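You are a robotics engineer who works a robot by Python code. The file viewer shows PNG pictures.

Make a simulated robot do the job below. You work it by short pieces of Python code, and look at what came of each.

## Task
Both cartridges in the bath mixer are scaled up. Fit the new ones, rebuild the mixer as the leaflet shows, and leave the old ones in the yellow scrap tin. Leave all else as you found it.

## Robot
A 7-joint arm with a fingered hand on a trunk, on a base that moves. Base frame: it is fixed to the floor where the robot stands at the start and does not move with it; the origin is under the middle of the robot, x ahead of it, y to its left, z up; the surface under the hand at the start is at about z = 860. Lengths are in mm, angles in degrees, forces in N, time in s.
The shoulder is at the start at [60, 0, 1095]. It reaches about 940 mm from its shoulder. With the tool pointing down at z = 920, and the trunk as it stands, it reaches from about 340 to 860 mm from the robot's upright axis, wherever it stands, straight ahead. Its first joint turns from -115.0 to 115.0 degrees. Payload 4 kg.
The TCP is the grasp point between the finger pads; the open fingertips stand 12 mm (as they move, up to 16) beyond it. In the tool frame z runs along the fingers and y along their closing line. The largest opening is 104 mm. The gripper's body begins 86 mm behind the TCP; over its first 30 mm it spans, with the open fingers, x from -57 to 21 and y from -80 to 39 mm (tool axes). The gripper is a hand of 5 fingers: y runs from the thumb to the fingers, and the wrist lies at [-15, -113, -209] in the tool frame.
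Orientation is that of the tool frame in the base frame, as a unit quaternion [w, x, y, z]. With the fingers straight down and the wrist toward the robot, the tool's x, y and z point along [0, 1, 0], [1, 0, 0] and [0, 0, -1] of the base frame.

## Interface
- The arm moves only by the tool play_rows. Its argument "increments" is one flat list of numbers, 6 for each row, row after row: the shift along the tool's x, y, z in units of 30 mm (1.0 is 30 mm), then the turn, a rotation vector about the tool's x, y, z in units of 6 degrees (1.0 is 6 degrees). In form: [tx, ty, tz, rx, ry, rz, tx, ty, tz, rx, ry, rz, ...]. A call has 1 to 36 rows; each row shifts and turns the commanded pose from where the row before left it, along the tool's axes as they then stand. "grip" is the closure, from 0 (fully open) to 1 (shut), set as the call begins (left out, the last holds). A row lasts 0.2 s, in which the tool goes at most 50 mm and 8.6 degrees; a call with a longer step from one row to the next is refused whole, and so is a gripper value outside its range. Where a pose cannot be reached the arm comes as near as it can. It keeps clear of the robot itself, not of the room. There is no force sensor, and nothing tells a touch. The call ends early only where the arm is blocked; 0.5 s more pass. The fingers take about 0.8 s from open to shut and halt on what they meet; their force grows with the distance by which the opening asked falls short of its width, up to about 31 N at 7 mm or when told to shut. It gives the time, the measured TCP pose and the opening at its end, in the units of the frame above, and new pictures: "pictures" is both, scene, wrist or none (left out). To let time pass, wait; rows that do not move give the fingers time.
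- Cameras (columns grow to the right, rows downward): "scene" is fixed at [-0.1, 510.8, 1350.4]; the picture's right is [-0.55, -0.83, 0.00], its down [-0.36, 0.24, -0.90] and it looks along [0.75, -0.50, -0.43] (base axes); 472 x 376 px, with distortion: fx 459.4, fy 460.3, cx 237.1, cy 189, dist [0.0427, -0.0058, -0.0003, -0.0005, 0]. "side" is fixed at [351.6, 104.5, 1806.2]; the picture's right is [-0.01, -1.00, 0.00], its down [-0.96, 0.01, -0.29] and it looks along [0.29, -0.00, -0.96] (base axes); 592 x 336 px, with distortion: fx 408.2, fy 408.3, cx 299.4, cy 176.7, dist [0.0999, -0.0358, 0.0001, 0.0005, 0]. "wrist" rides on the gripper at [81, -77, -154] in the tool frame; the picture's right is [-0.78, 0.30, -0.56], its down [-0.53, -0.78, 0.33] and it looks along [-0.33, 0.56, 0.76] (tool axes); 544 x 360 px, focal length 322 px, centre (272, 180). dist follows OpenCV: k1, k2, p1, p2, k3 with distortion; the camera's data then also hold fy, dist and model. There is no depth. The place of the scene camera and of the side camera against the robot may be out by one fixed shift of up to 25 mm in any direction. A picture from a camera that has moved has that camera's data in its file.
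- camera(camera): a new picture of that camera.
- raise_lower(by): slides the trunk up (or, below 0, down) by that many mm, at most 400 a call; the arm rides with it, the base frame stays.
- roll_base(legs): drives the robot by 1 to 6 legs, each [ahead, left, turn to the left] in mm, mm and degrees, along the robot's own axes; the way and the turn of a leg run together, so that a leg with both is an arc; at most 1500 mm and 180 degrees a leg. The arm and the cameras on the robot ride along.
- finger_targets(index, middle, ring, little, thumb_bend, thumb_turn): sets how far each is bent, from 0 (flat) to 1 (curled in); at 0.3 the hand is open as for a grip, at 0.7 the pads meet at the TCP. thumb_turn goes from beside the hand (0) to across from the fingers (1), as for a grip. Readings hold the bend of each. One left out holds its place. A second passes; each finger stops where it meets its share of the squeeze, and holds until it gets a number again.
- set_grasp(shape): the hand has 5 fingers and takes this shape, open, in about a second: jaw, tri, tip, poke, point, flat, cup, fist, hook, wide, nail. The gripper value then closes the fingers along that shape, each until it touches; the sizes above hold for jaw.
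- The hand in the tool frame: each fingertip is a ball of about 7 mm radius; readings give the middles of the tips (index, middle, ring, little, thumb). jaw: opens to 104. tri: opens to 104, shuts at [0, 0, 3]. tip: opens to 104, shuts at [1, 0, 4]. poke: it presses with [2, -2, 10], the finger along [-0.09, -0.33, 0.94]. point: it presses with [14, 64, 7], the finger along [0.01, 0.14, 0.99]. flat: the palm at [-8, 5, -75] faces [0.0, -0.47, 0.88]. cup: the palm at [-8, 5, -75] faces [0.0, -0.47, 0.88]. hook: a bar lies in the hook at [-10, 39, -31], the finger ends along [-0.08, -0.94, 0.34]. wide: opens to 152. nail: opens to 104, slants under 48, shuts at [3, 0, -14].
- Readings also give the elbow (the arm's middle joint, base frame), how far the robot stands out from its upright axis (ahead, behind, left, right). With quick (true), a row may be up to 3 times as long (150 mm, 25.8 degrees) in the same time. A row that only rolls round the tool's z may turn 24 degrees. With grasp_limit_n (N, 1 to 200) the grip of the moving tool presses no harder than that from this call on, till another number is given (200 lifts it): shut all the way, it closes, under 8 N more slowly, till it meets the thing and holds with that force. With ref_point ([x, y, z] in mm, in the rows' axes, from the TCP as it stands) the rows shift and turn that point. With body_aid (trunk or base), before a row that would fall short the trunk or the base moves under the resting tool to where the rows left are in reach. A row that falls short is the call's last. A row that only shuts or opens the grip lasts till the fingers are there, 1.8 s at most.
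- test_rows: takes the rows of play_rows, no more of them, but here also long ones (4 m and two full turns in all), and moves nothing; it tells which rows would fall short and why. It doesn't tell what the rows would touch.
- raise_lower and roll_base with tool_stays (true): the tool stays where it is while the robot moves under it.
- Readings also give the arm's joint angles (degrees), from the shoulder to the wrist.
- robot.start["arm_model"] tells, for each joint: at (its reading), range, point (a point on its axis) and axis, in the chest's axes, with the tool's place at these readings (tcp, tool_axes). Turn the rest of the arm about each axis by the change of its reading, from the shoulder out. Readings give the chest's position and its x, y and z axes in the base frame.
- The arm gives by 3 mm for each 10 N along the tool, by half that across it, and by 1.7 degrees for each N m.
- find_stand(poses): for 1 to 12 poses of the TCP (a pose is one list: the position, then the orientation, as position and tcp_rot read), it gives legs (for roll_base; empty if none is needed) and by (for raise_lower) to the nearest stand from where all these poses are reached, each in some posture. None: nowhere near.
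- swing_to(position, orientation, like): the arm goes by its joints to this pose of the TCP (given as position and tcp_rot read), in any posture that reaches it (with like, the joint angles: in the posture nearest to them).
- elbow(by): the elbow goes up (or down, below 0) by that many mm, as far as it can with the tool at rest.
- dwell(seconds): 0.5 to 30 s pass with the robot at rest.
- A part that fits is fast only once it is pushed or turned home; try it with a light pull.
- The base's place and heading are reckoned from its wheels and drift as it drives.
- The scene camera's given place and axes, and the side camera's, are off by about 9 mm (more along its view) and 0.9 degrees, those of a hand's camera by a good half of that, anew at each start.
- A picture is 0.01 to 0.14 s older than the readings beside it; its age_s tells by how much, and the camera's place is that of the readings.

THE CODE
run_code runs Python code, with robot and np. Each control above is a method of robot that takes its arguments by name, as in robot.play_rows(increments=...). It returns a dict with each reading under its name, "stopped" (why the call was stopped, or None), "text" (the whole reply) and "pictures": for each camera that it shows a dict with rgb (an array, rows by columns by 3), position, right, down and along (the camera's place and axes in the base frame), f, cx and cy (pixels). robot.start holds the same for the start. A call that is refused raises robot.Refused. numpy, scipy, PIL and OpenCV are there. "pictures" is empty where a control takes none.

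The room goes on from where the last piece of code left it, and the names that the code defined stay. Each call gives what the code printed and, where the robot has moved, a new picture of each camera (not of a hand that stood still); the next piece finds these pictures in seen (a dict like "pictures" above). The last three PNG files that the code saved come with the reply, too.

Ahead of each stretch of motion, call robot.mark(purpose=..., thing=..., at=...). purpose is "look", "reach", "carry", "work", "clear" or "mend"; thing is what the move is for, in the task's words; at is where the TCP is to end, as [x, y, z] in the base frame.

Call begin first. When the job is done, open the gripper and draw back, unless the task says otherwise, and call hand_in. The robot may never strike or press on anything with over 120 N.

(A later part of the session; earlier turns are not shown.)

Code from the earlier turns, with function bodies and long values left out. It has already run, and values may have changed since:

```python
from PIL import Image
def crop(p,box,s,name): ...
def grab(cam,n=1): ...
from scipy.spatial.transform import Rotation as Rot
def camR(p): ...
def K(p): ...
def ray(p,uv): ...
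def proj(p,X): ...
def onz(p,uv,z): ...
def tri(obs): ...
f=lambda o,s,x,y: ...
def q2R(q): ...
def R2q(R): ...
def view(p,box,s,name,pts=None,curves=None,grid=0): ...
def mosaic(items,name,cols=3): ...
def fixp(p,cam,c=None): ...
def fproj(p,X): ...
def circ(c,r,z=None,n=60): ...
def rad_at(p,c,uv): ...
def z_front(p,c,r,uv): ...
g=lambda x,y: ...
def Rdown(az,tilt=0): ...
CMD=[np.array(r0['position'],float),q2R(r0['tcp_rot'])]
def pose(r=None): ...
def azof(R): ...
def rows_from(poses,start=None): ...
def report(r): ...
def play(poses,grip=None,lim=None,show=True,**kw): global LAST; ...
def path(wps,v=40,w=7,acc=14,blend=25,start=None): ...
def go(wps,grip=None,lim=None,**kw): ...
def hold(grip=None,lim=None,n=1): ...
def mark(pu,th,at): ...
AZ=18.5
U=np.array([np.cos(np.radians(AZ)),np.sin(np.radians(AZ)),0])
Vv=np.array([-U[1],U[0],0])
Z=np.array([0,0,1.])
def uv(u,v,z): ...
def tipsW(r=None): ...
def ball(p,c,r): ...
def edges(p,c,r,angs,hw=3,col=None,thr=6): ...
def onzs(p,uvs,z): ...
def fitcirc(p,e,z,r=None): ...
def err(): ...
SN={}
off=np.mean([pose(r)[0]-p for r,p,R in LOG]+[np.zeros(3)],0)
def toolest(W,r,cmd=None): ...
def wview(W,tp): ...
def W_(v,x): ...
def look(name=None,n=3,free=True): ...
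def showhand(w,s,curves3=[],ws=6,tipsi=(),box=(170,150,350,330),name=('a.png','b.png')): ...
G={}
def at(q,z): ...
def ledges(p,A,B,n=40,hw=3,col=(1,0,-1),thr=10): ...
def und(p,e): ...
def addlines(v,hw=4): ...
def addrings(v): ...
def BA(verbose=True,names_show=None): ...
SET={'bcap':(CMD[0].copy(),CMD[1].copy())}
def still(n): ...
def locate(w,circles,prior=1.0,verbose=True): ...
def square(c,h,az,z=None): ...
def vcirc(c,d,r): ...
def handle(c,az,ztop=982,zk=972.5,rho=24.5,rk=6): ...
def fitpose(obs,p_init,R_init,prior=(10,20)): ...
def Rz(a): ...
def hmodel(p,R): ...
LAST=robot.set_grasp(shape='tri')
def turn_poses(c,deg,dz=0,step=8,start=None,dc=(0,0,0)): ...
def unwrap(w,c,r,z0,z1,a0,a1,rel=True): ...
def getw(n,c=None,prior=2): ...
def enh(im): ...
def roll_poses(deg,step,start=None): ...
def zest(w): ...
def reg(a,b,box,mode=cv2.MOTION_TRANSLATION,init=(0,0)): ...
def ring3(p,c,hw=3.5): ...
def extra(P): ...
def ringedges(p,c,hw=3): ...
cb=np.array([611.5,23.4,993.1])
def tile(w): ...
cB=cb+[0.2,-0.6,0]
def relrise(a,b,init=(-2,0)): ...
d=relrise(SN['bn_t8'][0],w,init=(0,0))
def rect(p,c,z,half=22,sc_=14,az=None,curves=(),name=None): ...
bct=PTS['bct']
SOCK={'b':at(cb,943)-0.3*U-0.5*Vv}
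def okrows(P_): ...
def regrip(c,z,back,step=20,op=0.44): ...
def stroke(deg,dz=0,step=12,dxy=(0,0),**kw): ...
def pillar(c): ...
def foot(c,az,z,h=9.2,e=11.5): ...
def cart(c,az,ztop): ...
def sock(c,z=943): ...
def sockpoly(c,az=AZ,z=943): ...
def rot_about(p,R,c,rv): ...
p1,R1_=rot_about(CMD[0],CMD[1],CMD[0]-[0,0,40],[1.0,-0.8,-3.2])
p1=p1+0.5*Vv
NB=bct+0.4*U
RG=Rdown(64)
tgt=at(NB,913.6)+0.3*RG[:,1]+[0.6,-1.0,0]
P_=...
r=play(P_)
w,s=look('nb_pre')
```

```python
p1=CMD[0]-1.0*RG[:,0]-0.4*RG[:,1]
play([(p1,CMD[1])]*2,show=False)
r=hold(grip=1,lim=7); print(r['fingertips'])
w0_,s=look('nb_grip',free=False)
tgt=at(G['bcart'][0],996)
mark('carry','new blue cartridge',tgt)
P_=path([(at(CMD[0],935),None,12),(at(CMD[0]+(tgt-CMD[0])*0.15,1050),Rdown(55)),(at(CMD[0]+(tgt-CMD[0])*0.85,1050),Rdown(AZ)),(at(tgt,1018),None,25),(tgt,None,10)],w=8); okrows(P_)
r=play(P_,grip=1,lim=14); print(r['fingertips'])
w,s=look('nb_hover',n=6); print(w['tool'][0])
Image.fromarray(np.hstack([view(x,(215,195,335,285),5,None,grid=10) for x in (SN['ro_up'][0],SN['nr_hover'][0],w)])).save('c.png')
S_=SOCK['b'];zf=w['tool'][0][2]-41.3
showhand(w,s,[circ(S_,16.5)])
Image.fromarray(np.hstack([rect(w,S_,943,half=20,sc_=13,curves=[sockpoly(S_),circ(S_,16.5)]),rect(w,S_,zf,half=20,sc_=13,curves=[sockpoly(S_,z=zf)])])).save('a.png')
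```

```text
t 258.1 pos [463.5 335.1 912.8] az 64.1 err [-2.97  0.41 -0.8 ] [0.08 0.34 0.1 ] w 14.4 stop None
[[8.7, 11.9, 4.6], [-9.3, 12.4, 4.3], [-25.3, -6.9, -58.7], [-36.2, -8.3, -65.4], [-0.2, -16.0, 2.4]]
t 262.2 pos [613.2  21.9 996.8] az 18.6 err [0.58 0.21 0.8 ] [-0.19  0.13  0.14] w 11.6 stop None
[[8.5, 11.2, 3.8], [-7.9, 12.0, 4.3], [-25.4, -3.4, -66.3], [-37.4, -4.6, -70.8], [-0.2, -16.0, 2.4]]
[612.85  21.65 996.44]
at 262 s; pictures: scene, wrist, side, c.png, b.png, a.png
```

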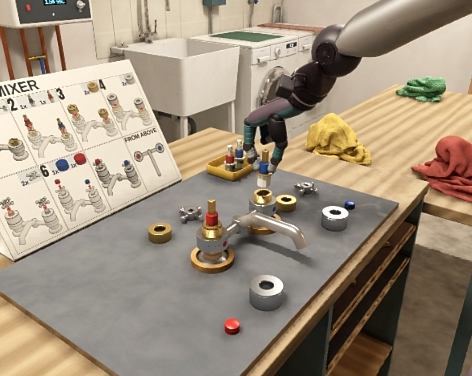

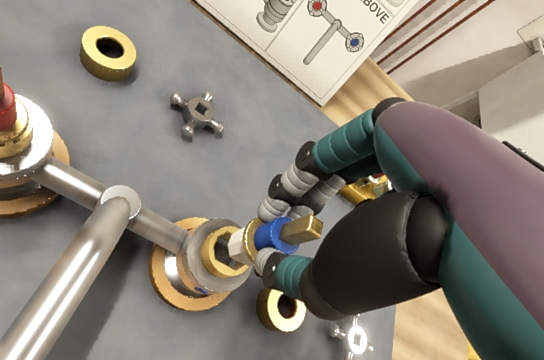

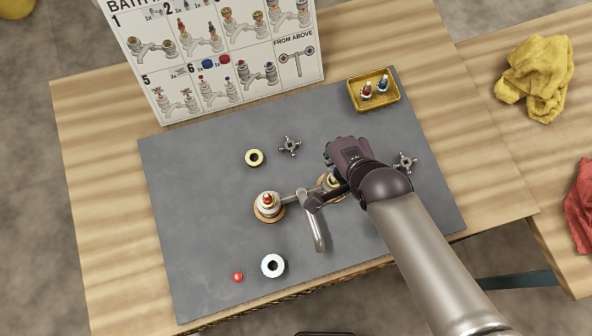

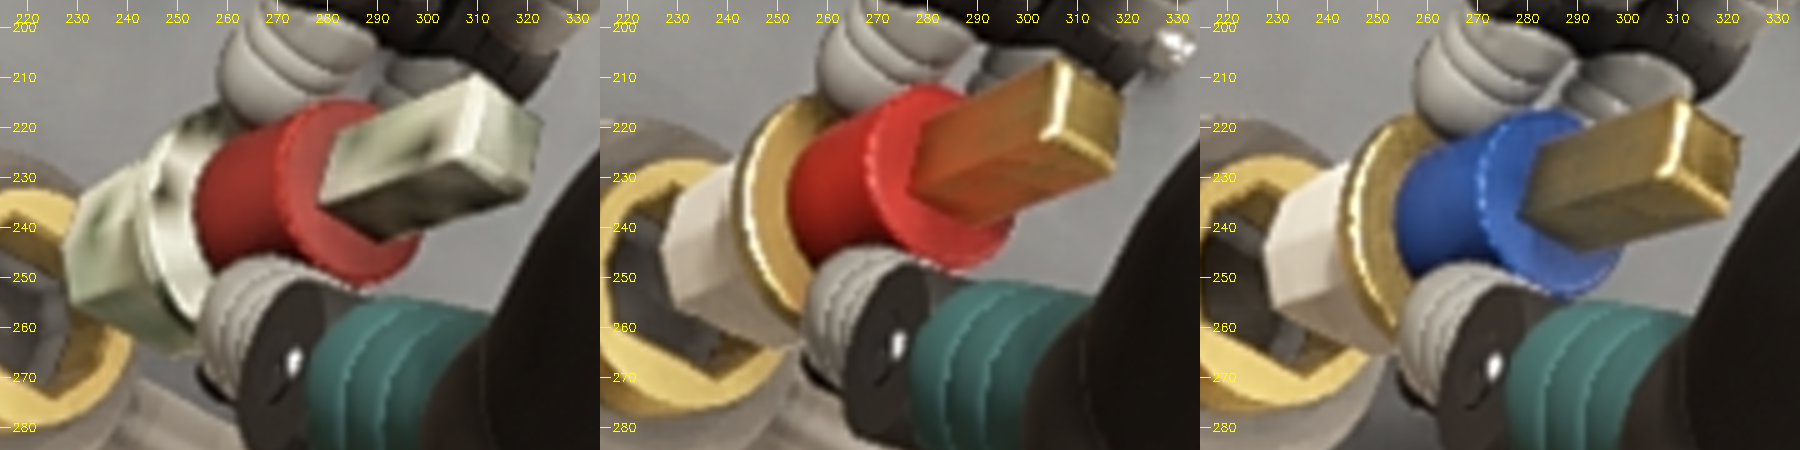

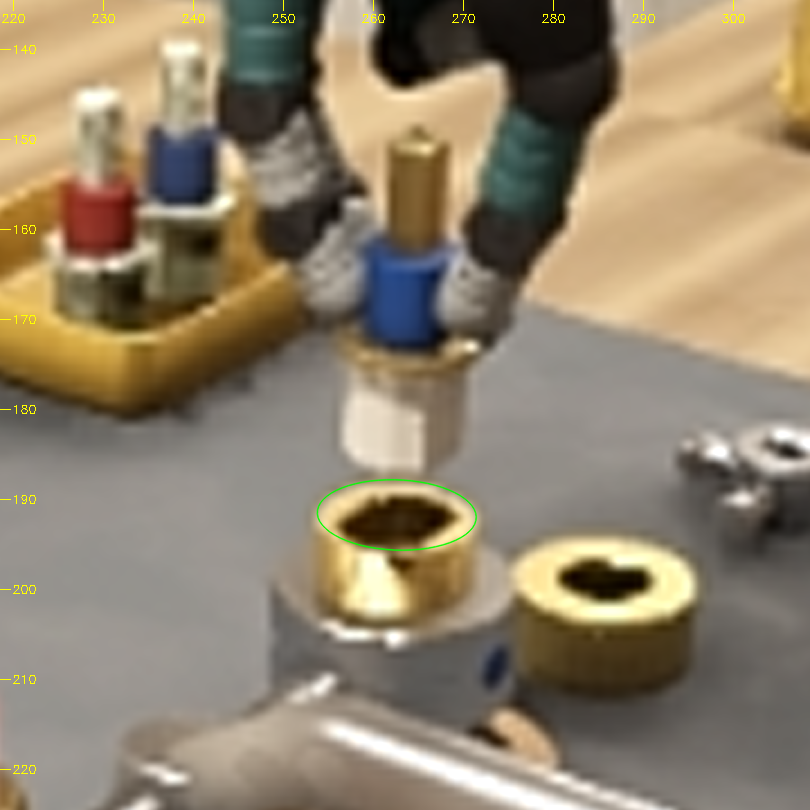

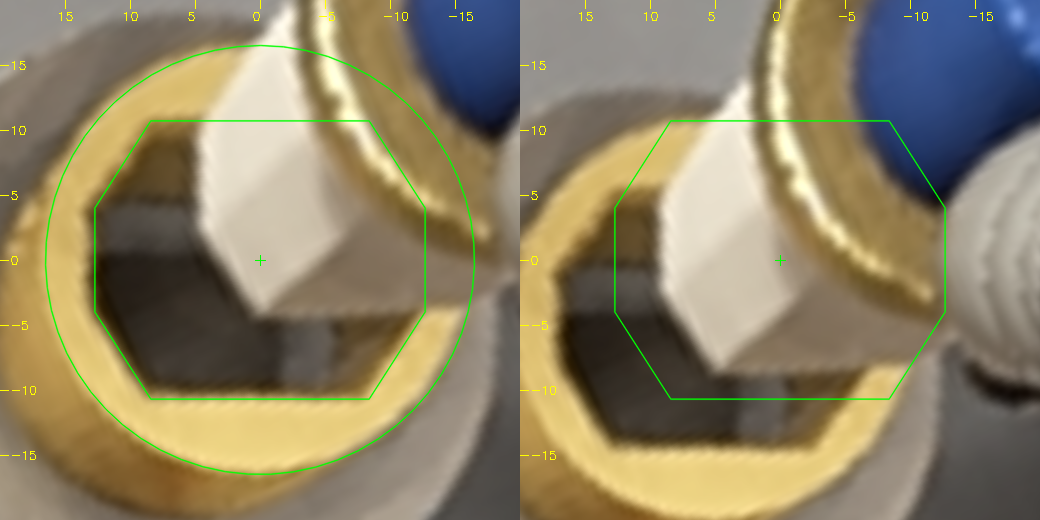

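```python
p1,R1_=rot_about(CMD[0],CMD[1],CMD[0]-[0,0,40],1.1*Vv-0.7*U-1.3*Z)
p1=p1+1.9*Vv-0.3*U
mark('work','new blue cartridge',at(p1,958))
r=go([(at(p1,989),R1_,4),(at(p1,978),None,3)],blend=2)
w,s=look('nb_in1',free=False); print(w['tool'][0]-CMD[0]); showhand(w,s)
```

```text
t 263.9 pos [609.9  25.4 976.6] az 17.2 err [-2.42  1.3  -1.4 ] [0.03 0.17 0.04] w 11.7 stop None
[-1.78  1.22 -0.86]
at 264 s; pictures: scene, wrist, side, a.png, b.png
```

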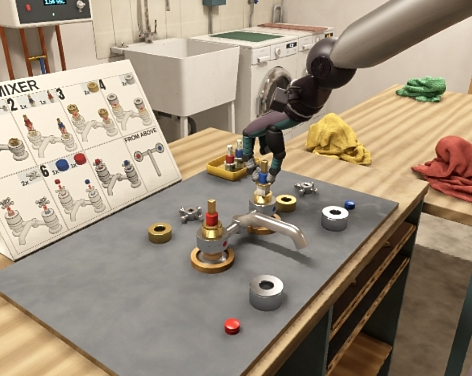

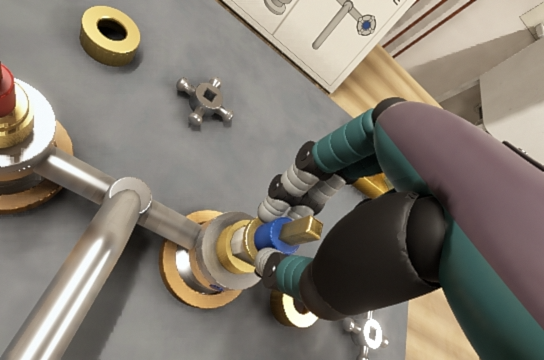

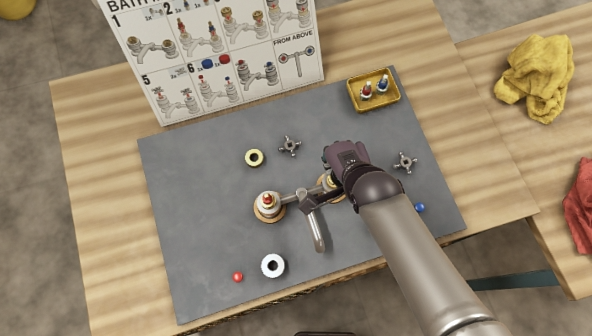

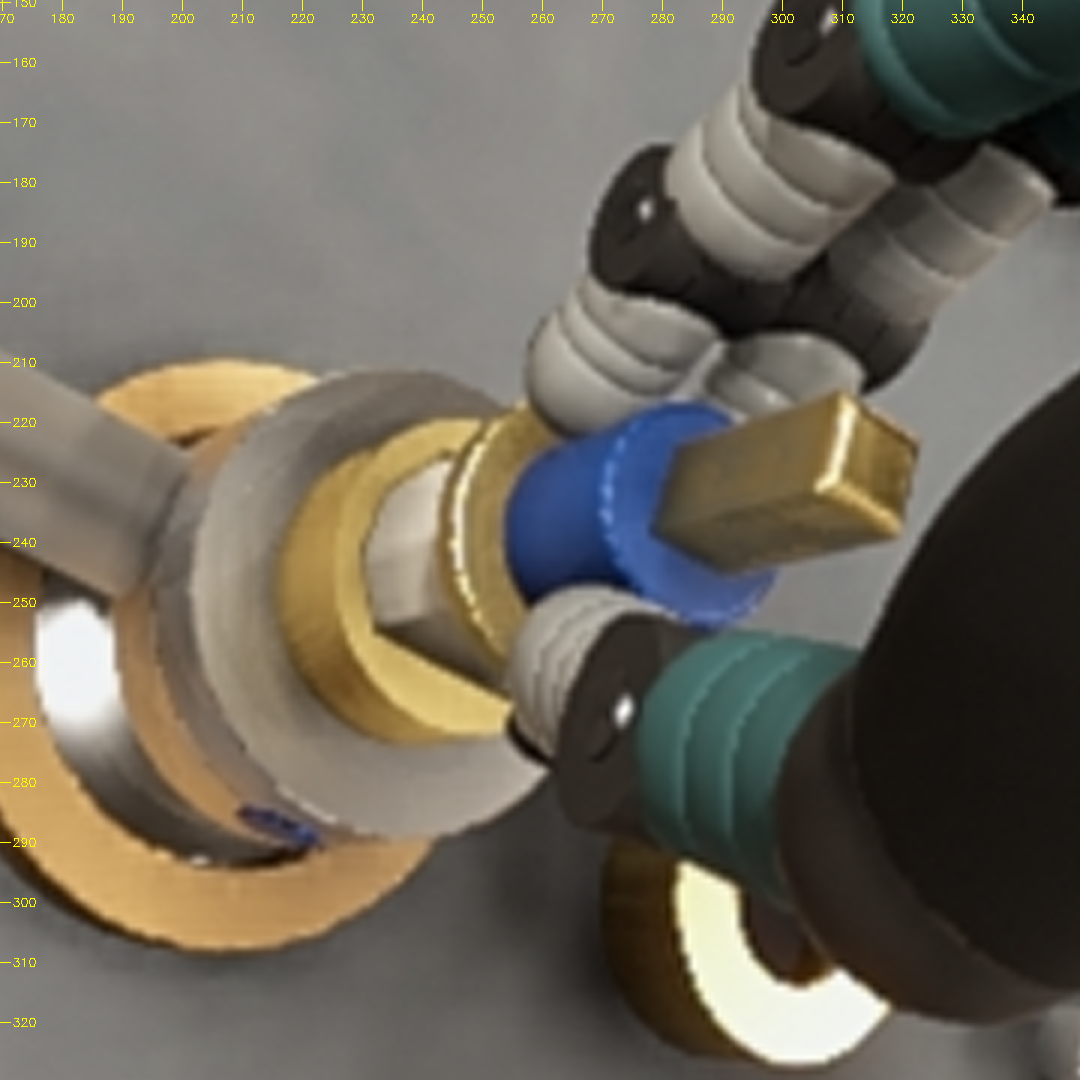

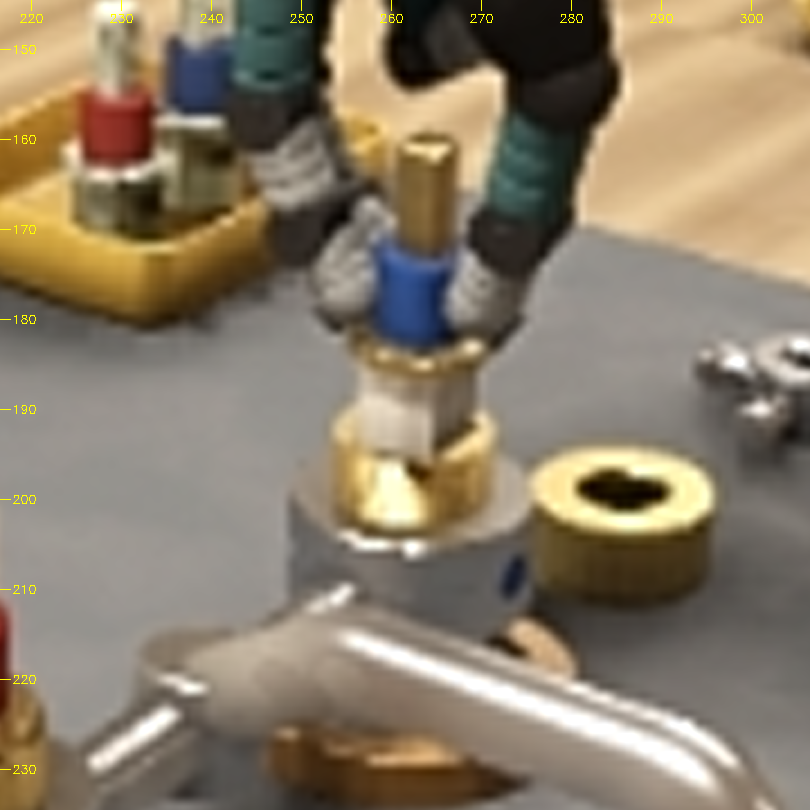

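```python
print(CMD[0], azof(CMD[1]))
print({k:LAST[k] for k in LAST if k not in ('pictures','text')})
print(list(SN.keys()))
for k,v in SET.items(): print('SET',k,np.round(v[0],1),round(azof(v[1]),1))
for k,v in G.items(): print('G',k,np.round(v[0],1),round(azof(v[1]),1))
```

```text
[612.32  24.1  978.  ] 17.19315418400712
{'stopped': None, 'time_s': 263.9, 'position': [609.9, 25.4, 976.6], 'tcp_rot': [-0.002, 0.593, 0.805, -0.012], 'width': 11.7, 'shape': 'tri', 'bend': [0.67, 0.66, 1.0, 1.0, 0.64, 1.0], 'fingertips': [[8.5, 11.2, 3.8], [-7.9, 12.0, 4.3], [-25.4, -3.4, -66.3], [-37.4, -4.6, -70.8], [-0.2, -16.0, 2.4]], 'joint angles': [32.2, 34.7, 39.8, 98.1, -27.5, 20.8, 1.1], 'elbow': [231.5, -105.6, 1383.7], "joints allow a turn about the tool's z of": [170.0, -130.0], 'trunk travel left (down, up)': [-675.0, 315.0], 'robot x, y, heading': [-0.3, 1.2, -0.1], 'stands out': [666.0, 276.0, 276.0, 276.0], 'chest position': [1.9, 0.3, 1094.9], 'chest axes': [[1.0, 0.0, -0.0017], [0.0, 1.0, -0.0003], [0.0017, 0.0003, 1.0]]}
['w2', 'bcap_grip', 'bcap_up', 'bcap_down', 'bcap_rel', 'w4', 'rcap_grip', 'rcap_up', 'rcap_down', 'rcap_rel', 'rh_pre', 'rh_grip', 'rh_up', 'rh_down', 'rh_rel', 'bh_pre', 'bh_grip', 'bh_up', 'bh_down', 'bh_rel', 'bs_pre', 'bs_grip', 'bs_up1', 'bs_down', 'bs_rel', 'bn_pre', 'bn_grip', 'bn_up1', 'bn_t1', 'bn_t2', 'bn_t3', 'bn_r1', 'bn_g2', 'bn_t4', 'bn_t5', 'bn_g3', 'bn_t6', 'bn_up2', 'bn_t7', 'bn_g4', 'bn_t8', 'bn_t9', 'bn_g5', 'bn_t10', 'bn_t11', 'bn_up3', 'bn_down', 'bn_rel', 'bo_pre', 'bo_grip', 'bo_up', 'bo_down', 'bo_rel', 'rs_pre', 'rs_grip', 'rs_down', 'rs_rel', 'rn_pre', 'rn_t1', 'rn_t2', 'rn_t3', 'rn_t4', 'rn_down', 'rn_rel', 'ro_pre', 'ro_grip', 'ro_up', 'ro_down', 'nr_pre', 'nr_grip', 'nr_hover', 'nr_in1', 'nr_in2', 'nr_rel', 'nb_pre', 'nb_grip',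 'nb_hover', 'nb_in1']
SET bcap [ 561.3 -173.   882. ] 18.5
SET rcap [409.  234.8 884. ] 18.5
SET rhandle [709.6 124.5 884.7] -26.5
SET bhandle [ 668.8 -147.5  884.8] -26.5
SET bshroud [534.3 -92.4 889.5] 18.5
SET bnut [640.2 -62.2 888.8] 18.5
SET rshroud [436.  154.2 889.5] 18.5
SET rnut [682.6 205.1 888.6] 18.5
G bcap [611.5  23.3 991.8] 18.5
G rcap [564.1 165.3 994. ] 18.5
G rhandle [566.8 163.4 976.1] -26.5
G bhandle [611.5  22.5 978. ] -26.5
G bshroud [611.5  22.5 946. ] 18.5
G bnut [612.4  22.1 945. ] -26.5
G bcart [612.6  21.7 960. ] 18.5
G rshroud [565.4 164.8 946. ] 18.5
G rcart [565.3 164.6 960. ] 18.5
at 264 s; pictures: none, as the robot has not moved
```

```python
mark('carry','new blue cartridge',at(CMD[0],958))
go([(at(CMD[0],961),None,5),(at(CMD[0],955),None,2)],blend=2)
w,s=look('nb_in2',free=False)
print(np.round(w['tool'][0],1),LAST['position'],LAST['width'])
from PIL import Image
def cmp2(a,b,box,sc,name):
    ims=[Image.fromarray(x['rgb'].astype(np.uint8)).crop(box).resize(((box[2]-box[0])*sc,(box[3]-box[1])*sc),Image.BICUBIC) for x in (a,b)]
    o=Image.new('RGB',(ims[0].width*2+6,ims[0].height));o.paste(ims[0],(0,0));o.paste(ims[1],(ims[0].width+6,0));o.save(name)
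q=fproj(s,np.array([at(cb,955)]))
print(q)
q=np.ravel(q).astype(int)
cmp2(SN['bo_pre'][1],s,(q[0]-30,q[1]-35,q[0]+30,q[1]+30),10,'a.png')
cmp2(SN['bo_grip'][0],w,(170,130,370,340),3,'b.png')
```

```text
t 265.7 pos [610.4  24.8 958. ] az 17.1 err [-1.92  0.7   3.  ] [-0.01 -0.09 -0.11] w 12.0 stop None
[610.7  24.8 958.1] [610.4, 24.8, 958.0] 12.0
[[262.5  185.91]]
at 266 s; pictures: scene, wrist, side, a.png, b.png
```

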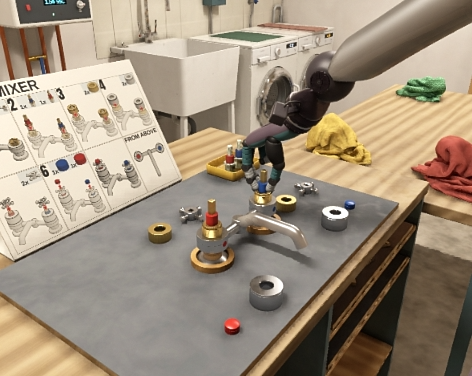

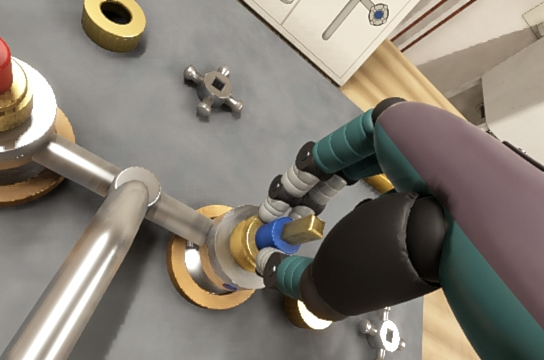

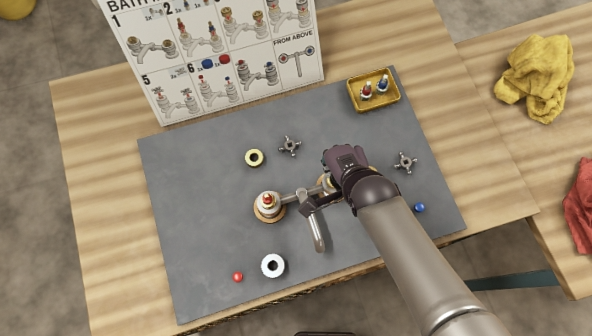

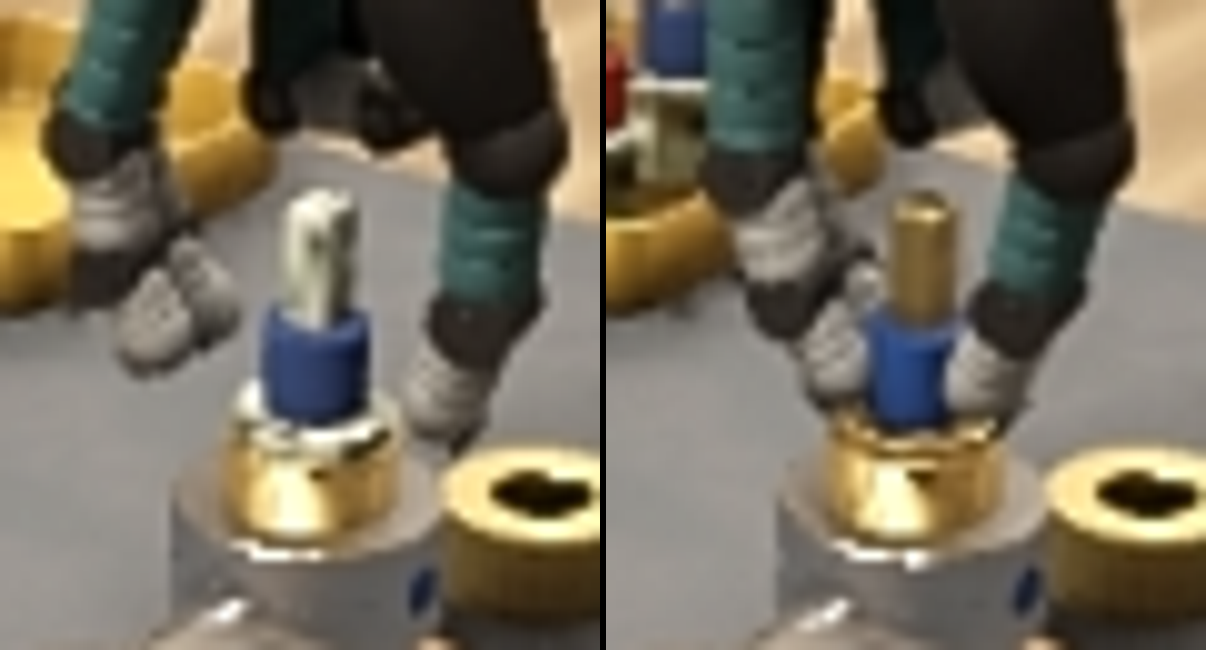

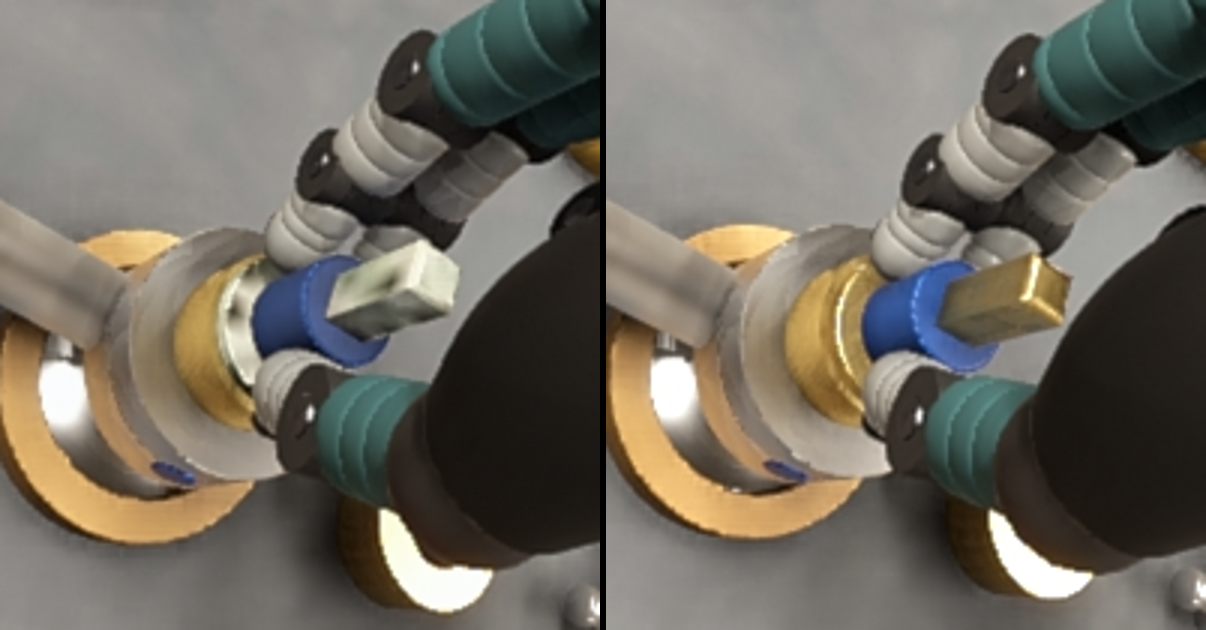

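```python
mark('clear','new blue cartridge',at(CMD[0],1010))
play([(at(CMD[0],958.6),CMD[1])]*4,grip=0.62)
w,s=look('nb_rel',free=False)
pn=SET['bnut'][0].copy(); R0=Rdown(AZ)
mark('reach','nut (blue side)',at(pn,912))
P_=path([(at(CMD[0],1012),None,20),(at(pn,1012),R0),(at(pn,912),R0)],blend=22)
okrows(P_); play(P_,grip=0.45)
w,s=look('bn2_pre')
print(np.round(w['tool'][0],1))
showhand(w,s,[circ(pn,20.8,892.6),circ(pn,11,892.6)],box=(140,150,350,330),ws=5)
rect(w,pn,892.6,half=28,name='c.png',curves=[circ(pn,20.8,892.6),circ(pn,11,892.6)])
```

```text
t 267.1 pos [611.1  24.4 957.6] az 17.0 err [-1.22  0.3  -1.  ] [-0.06  0.23 -0.21] w 40.6 stop None
t 270.2 pos [636.4 -61.5 912.1] az 18.4 err [-3.81  0.7   0.1 ] [ 0.07  0.09 -0.11] w 56.3 stop None
[638.2 -61.6 912.2]
at 270 s; pictures: scene, wrist, side, a.png, b.png, c.png
```

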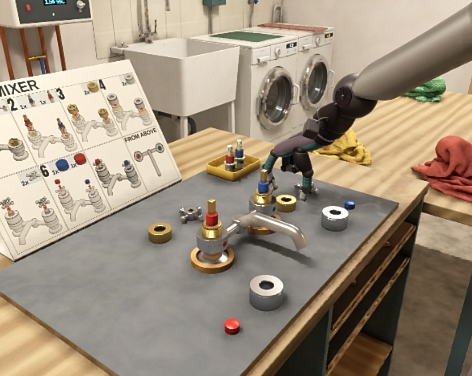

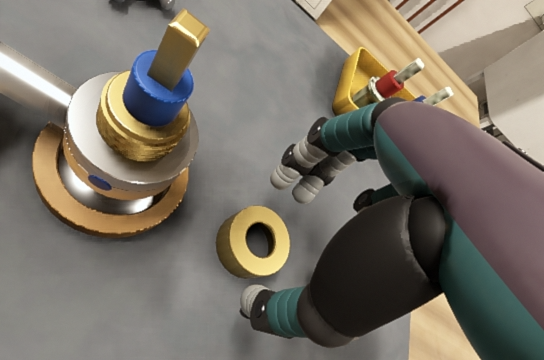

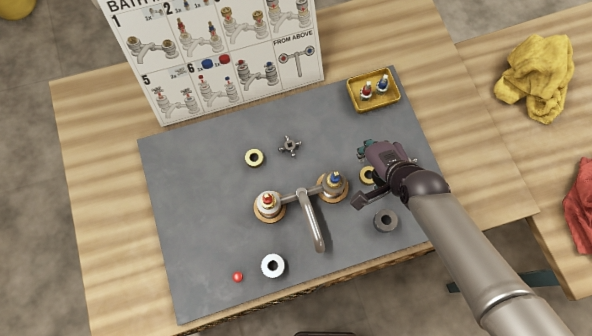

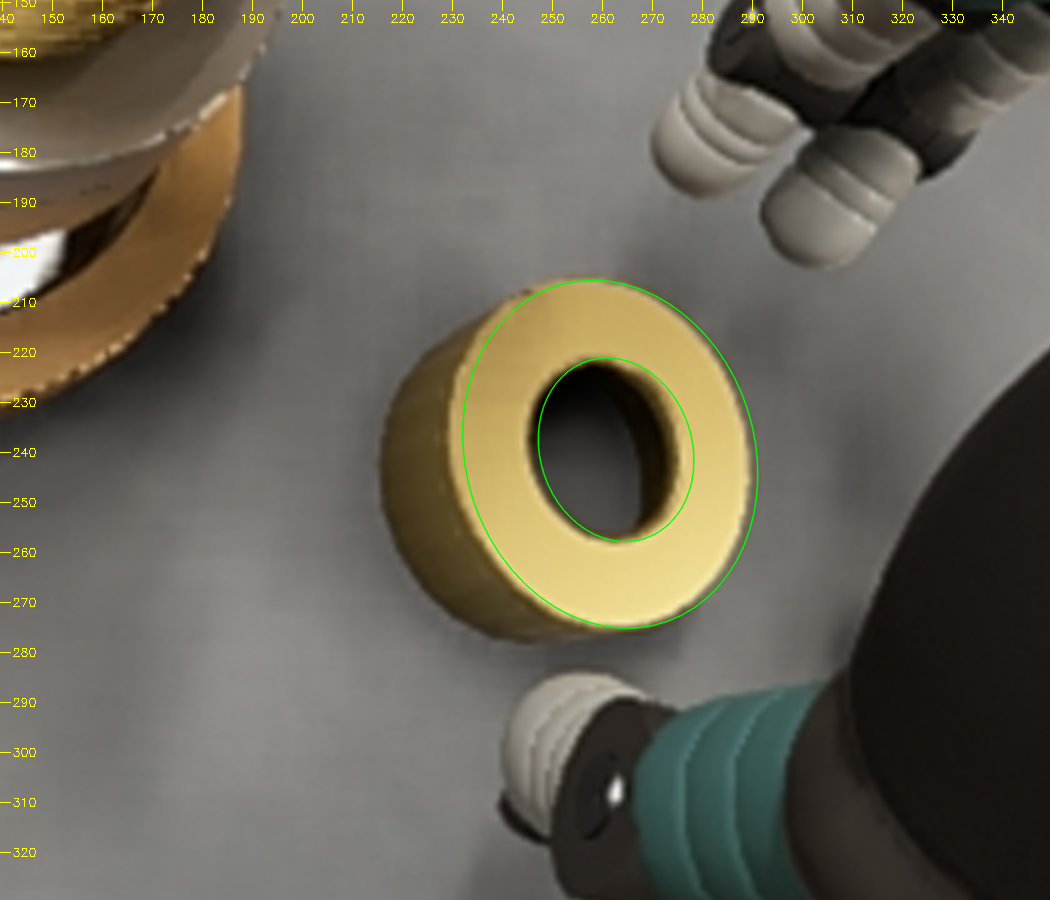

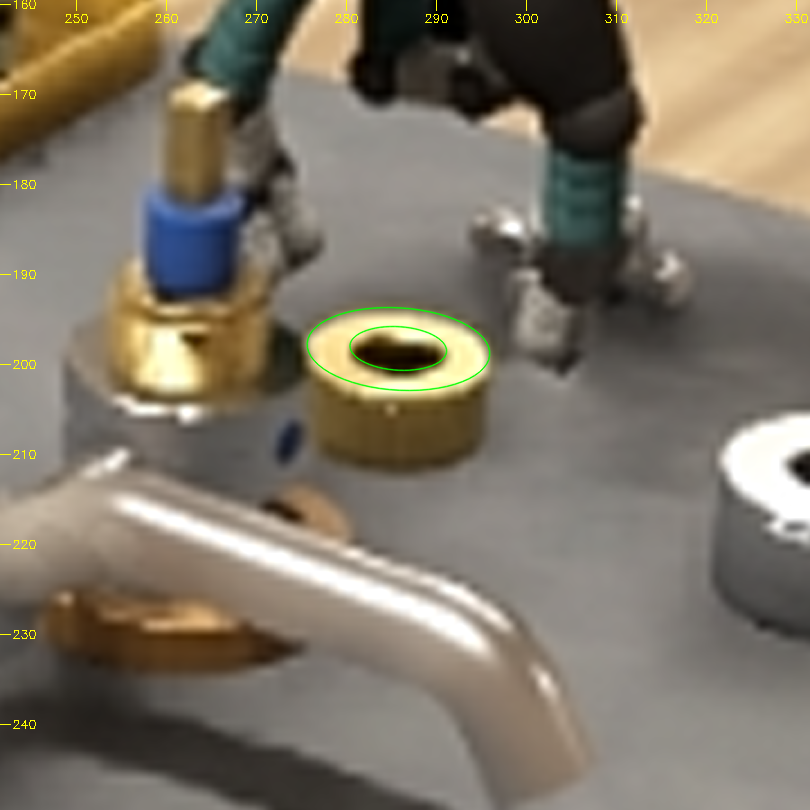

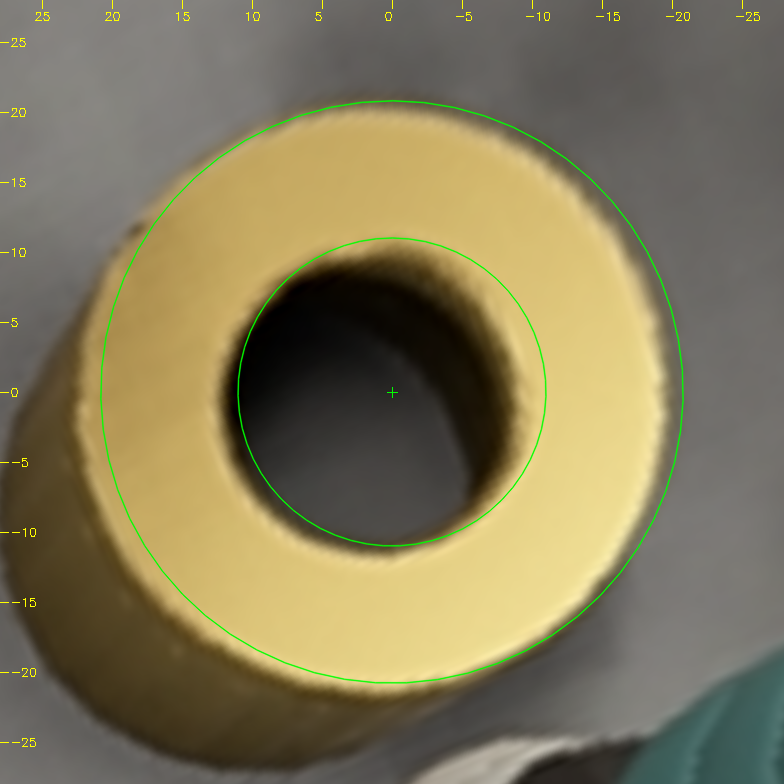

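```python
mark('reach','nut (blue side)',at(pn,888.8))
go([(at(pn,888.8),R0,12)])
hold(grip=1,lim=25)
w,s=look('bn2_grip',free=False)
print(LAST['width'],LAST['fingertips'],SN['bn_down'][0]['r']['fingertips'])
cmp2(SN['bn_down'][0],w,(200,160,360,320),4,'a.png')
```

```text
t 271.3 pos [638.1 -61.4 888.5] az 18.4 err [-2.11  0.8  -0.3 ] [ 0.07  0.09 -0.11] w 56.3 stop None
t 273.2 pos [638.2 -61.6 888.2] az 18.2 err [-2.01  0.6  -0.6 ] [ 0.07  0.09 -0.27] w 30.7 stop None
30.7 [[9.0, 23.2, 4.4], [-8.6, 24.3, 3.3], [-25.0, -6.1, -61.6], [-35.8, -7.8, -66.4], [-0.2, -25.0, 2.9]] [[9.2, 22.3, 3.9], [-8.7, 22.3, 3.0], [-25.2, -4.4, -64.7], [-37.2, -4.8, -71.2], [-0.3, -24.5, 2.7]]
at 273 s; pictures: scene, wrist, side, a.png
```

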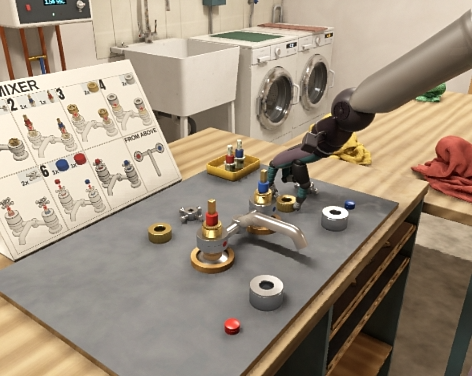

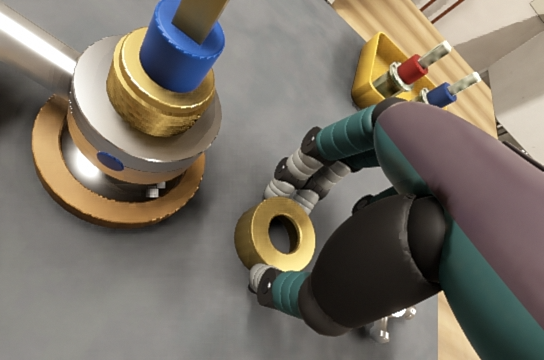

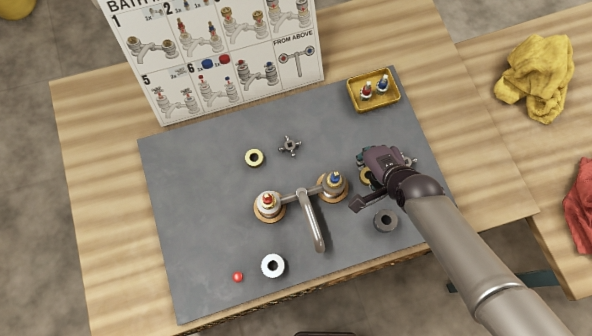

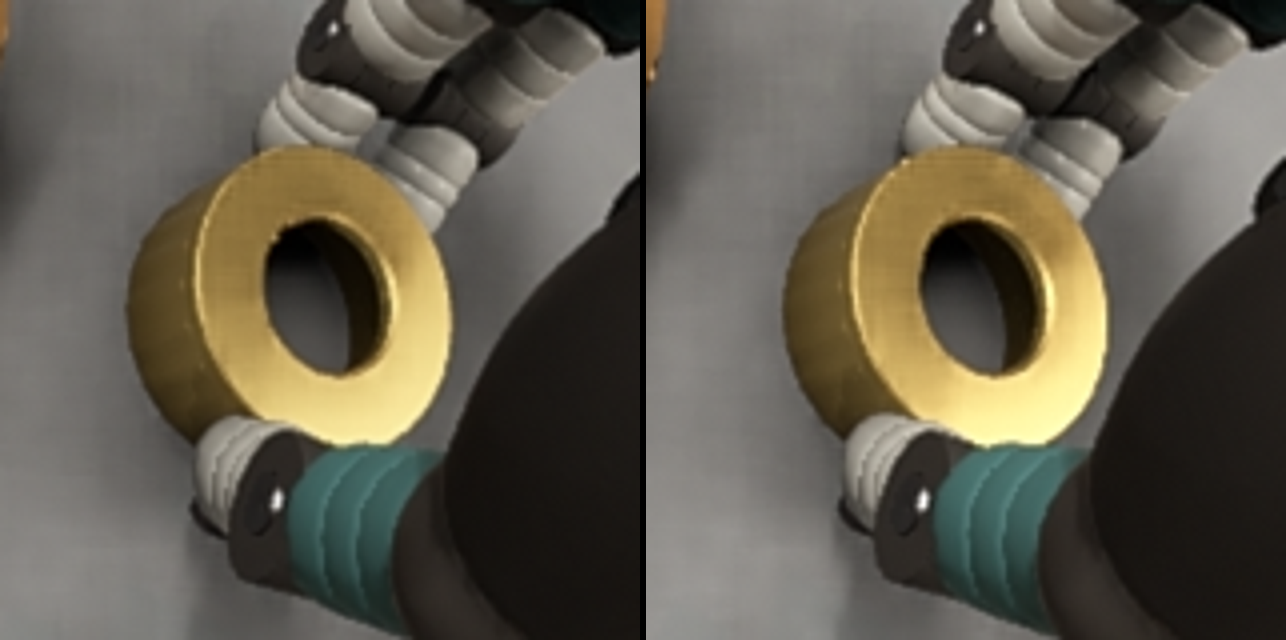

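```python
mark('carry','nut (blue side)',at(cB,1009))
P_=path([(at(pn,905),R0,12),(at(pn,1014),Rdown(AZ+45)),(at(cB,1014),Rdown(AZ+112)),(at(cB,1009),Rdown(AZ+120),8)],w=8,blend=14)
print(len(P_))
okrows(P_); play(P_)
w,s=look('bn2_hover')
tp=w['tool'];print(np.round(tp[0],1),azof(tp[1]),LAST["joints allow a turn about the tool's z of"])
nc=tp[0]+[0,0,4.0]
showhand(w,s,[circ(nc,20.8,nc[2]),circ(nc,10.5,nc[2]),square(SOCK['b'],4.5,AZ,987),circ(SOCK['b'],9.8,963.5),circ(SOCK['b'],25.5,928.5),circ(SOCK['b'],14.8,946)],box=(170,150,350,330),ws=6)
```

```text
19
t 277.6 pos [ 610.4   23.9 1008.5] az 138.7 err [-1.3  1.1 -0.5] [-0.09  0.21  0.17] w 30.5 stop None
[ 611.1   24.3 1008.6] 138.62667629104214 [290.0, -10.0]
at 278 s; pictures: scene, wrist, side, a.png, b.png
```

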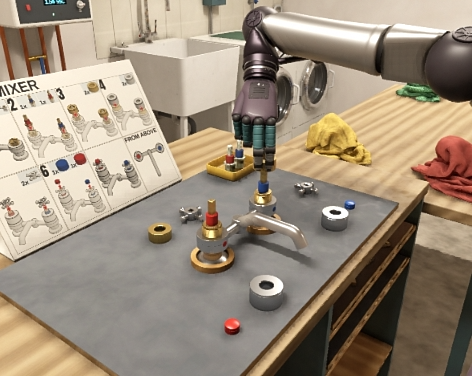

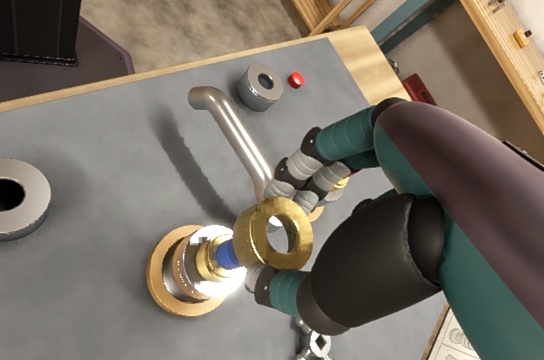

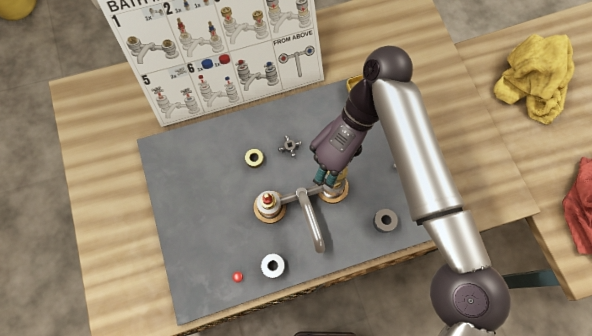

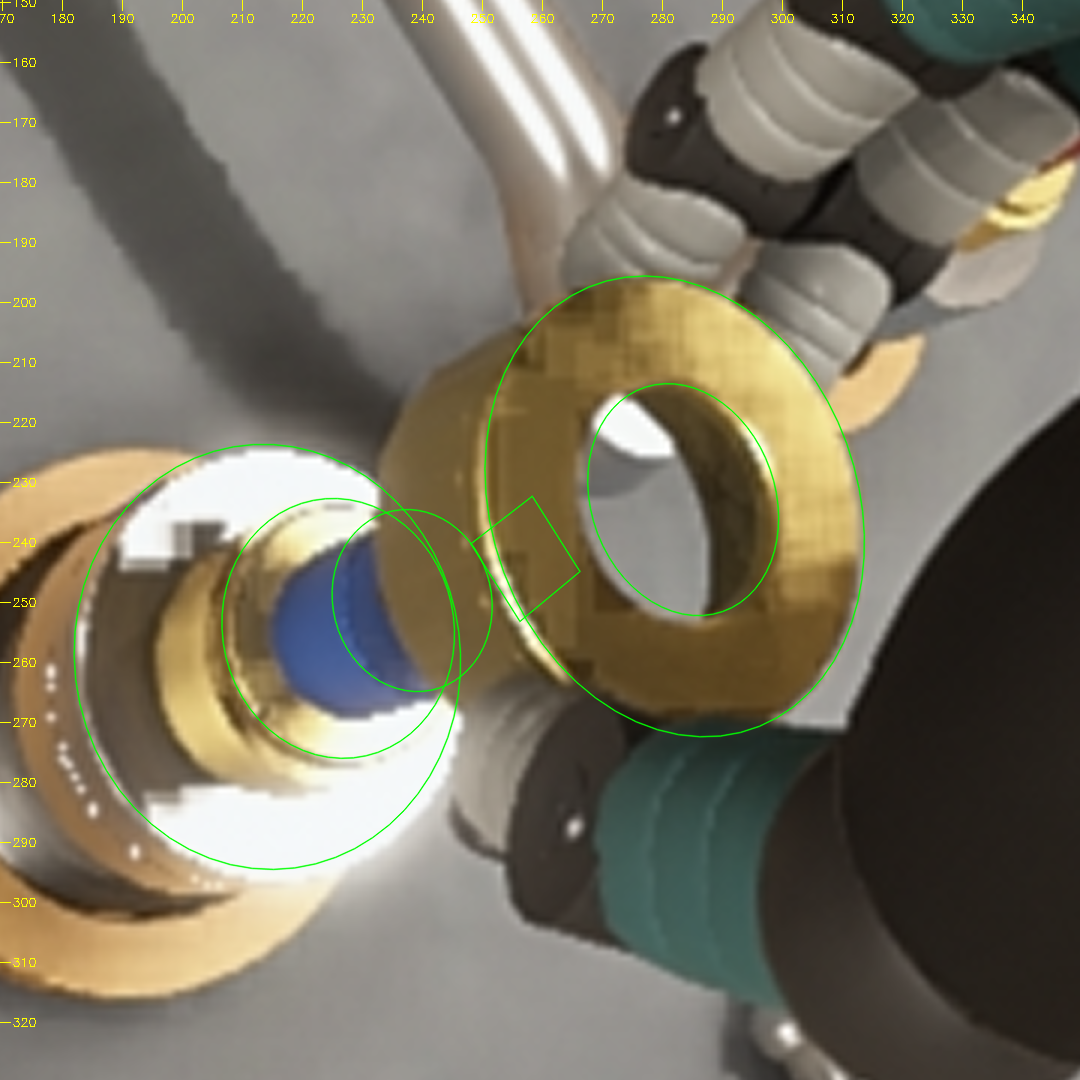

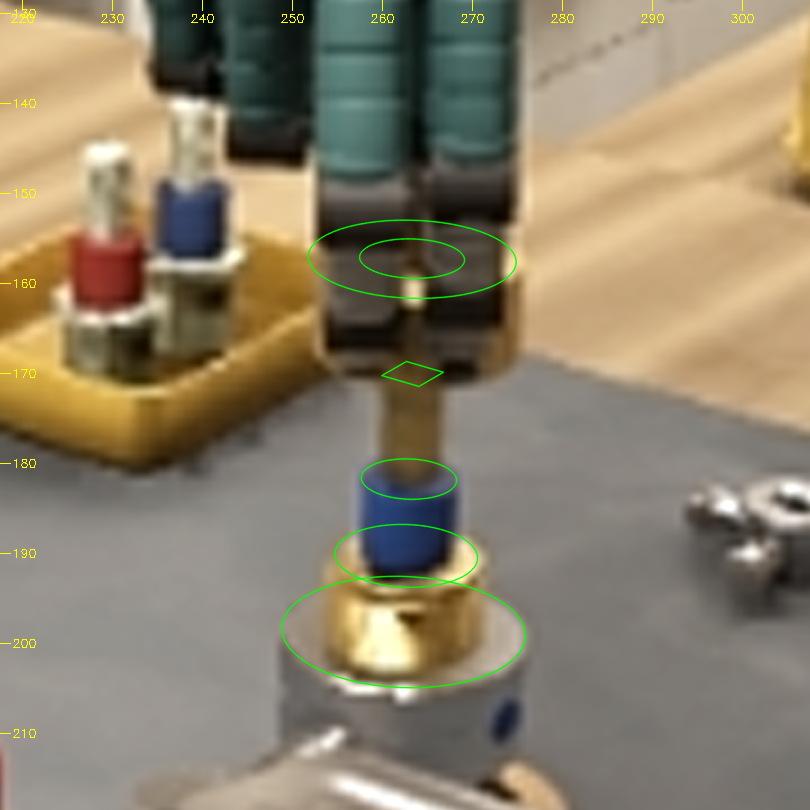

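```python
c_hole=onz(w,np.array([[282.3,233.8]]),nc[2])[0]
c0=onz(w,np.array([[283.5,233.0]]),nc[2])[0]
off=c_hole-c0; print(off, SOCK['b'])
d=(at(SOCK['b'],0)-at(tp[0]+off,0)); print(d)
c1=CMD[0]+d*0.9
mark('carry','nut (blue side)',at(c1,966))
go([(at(c1,1002),None,6),(at(c1,966),None,9)],blend=3)
w,s=look('bn2_in1')
tp=w['tool'];print(np.round(tp[0],1))
nc=tp[0]+[0,0,4.0]
showhand(w,s,[circ(nc,20.8,nc[2]),circ(nc,10.5,nc[2]),square(SOCK['b'],4.5,AZ,987),circ(SOCK['b'],9.8,963.5),circ(SOCK['b'],25.5,928.5)],box=(190,170,340,310),ws=7)
```

```text
Traceback (most recent call last):
  File "code82", line 1, in <module>
    c_hole=onz(w,np.array([[282.3,233.8]]),nc[2])[0]
           ~~~^^^^^^^^^^^^^^^^^^^^^^^^^^^^^^^^^^^
  File "code3", line 18, in onz
    o,v=ray(p,uv); return o+v*(z-o[2])/v[2]
        ~~~^^^^^^
  File "code3", line 11, in ray
    x=cv2.undistortPoints(np.array([[uv]],float),K(p),d)[0,0]
      ~~~~~~~~~~~~~~~~~~~^^^^^^^^^^^^^^^^^^^^^^^^^^^^^^^
cv2.error: OpenCV(4.12.0) /io/opencv/modules/core/src/matrix_transform.cpp:181: error: (-215:Assertion failed) _src.dims() <= 2 && esz <= 32 in function 'transpose'
at 278 s; pictures: none, as the robot has not moved
```

```python
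c_hole=onz(w,[282.3,233.8],nc[2])
c0=onz(w,[283.5,233.0],nc[2])
off=c_hole-c0; print(off, SOCK['b'])
d=(at(SOCK['b'],0)-at(tp[0]+off,0)); print(d)
assert np.linalg.norm(d)<3
c1=CMD[0]+d*0.9
mark('carry','nut (blue side)',at(c1,966))
go([(at(c1,1002),None,6),(at(c1,966),None,9)],blend=3)
w,s=look('bn2_in1')
tp=w['tool'];print(np.round(tp[0],1))
nc=tp[0]+[0,0,4.0]
showhand(w,s,[circ(nc,20.8,nc[2]),circ(nc,10.5,nc[2]),square(SOCK['b'],4.5,AZ,987),circ(SOCK['b'],9.8,963.5),circ(SOCK['b'],25.5,928.5)],box=(190,170,340,310),ws=7)
```

```text
[ 0.22 -0.94  0.  ] [611.37  22.83 943.  ]
[ 0.01 -0.48  0.  ]
t 279.4 pos [610.9  21.9 965.5] az 138.7 err [-0.81 -0.47 -0.5 ] [-0.09  0.21  0.17] w 30.0 stop None
[611.2  23.7 965.6]
at 279 s; pictures: scene, wrist, side, a.png, b.png
```

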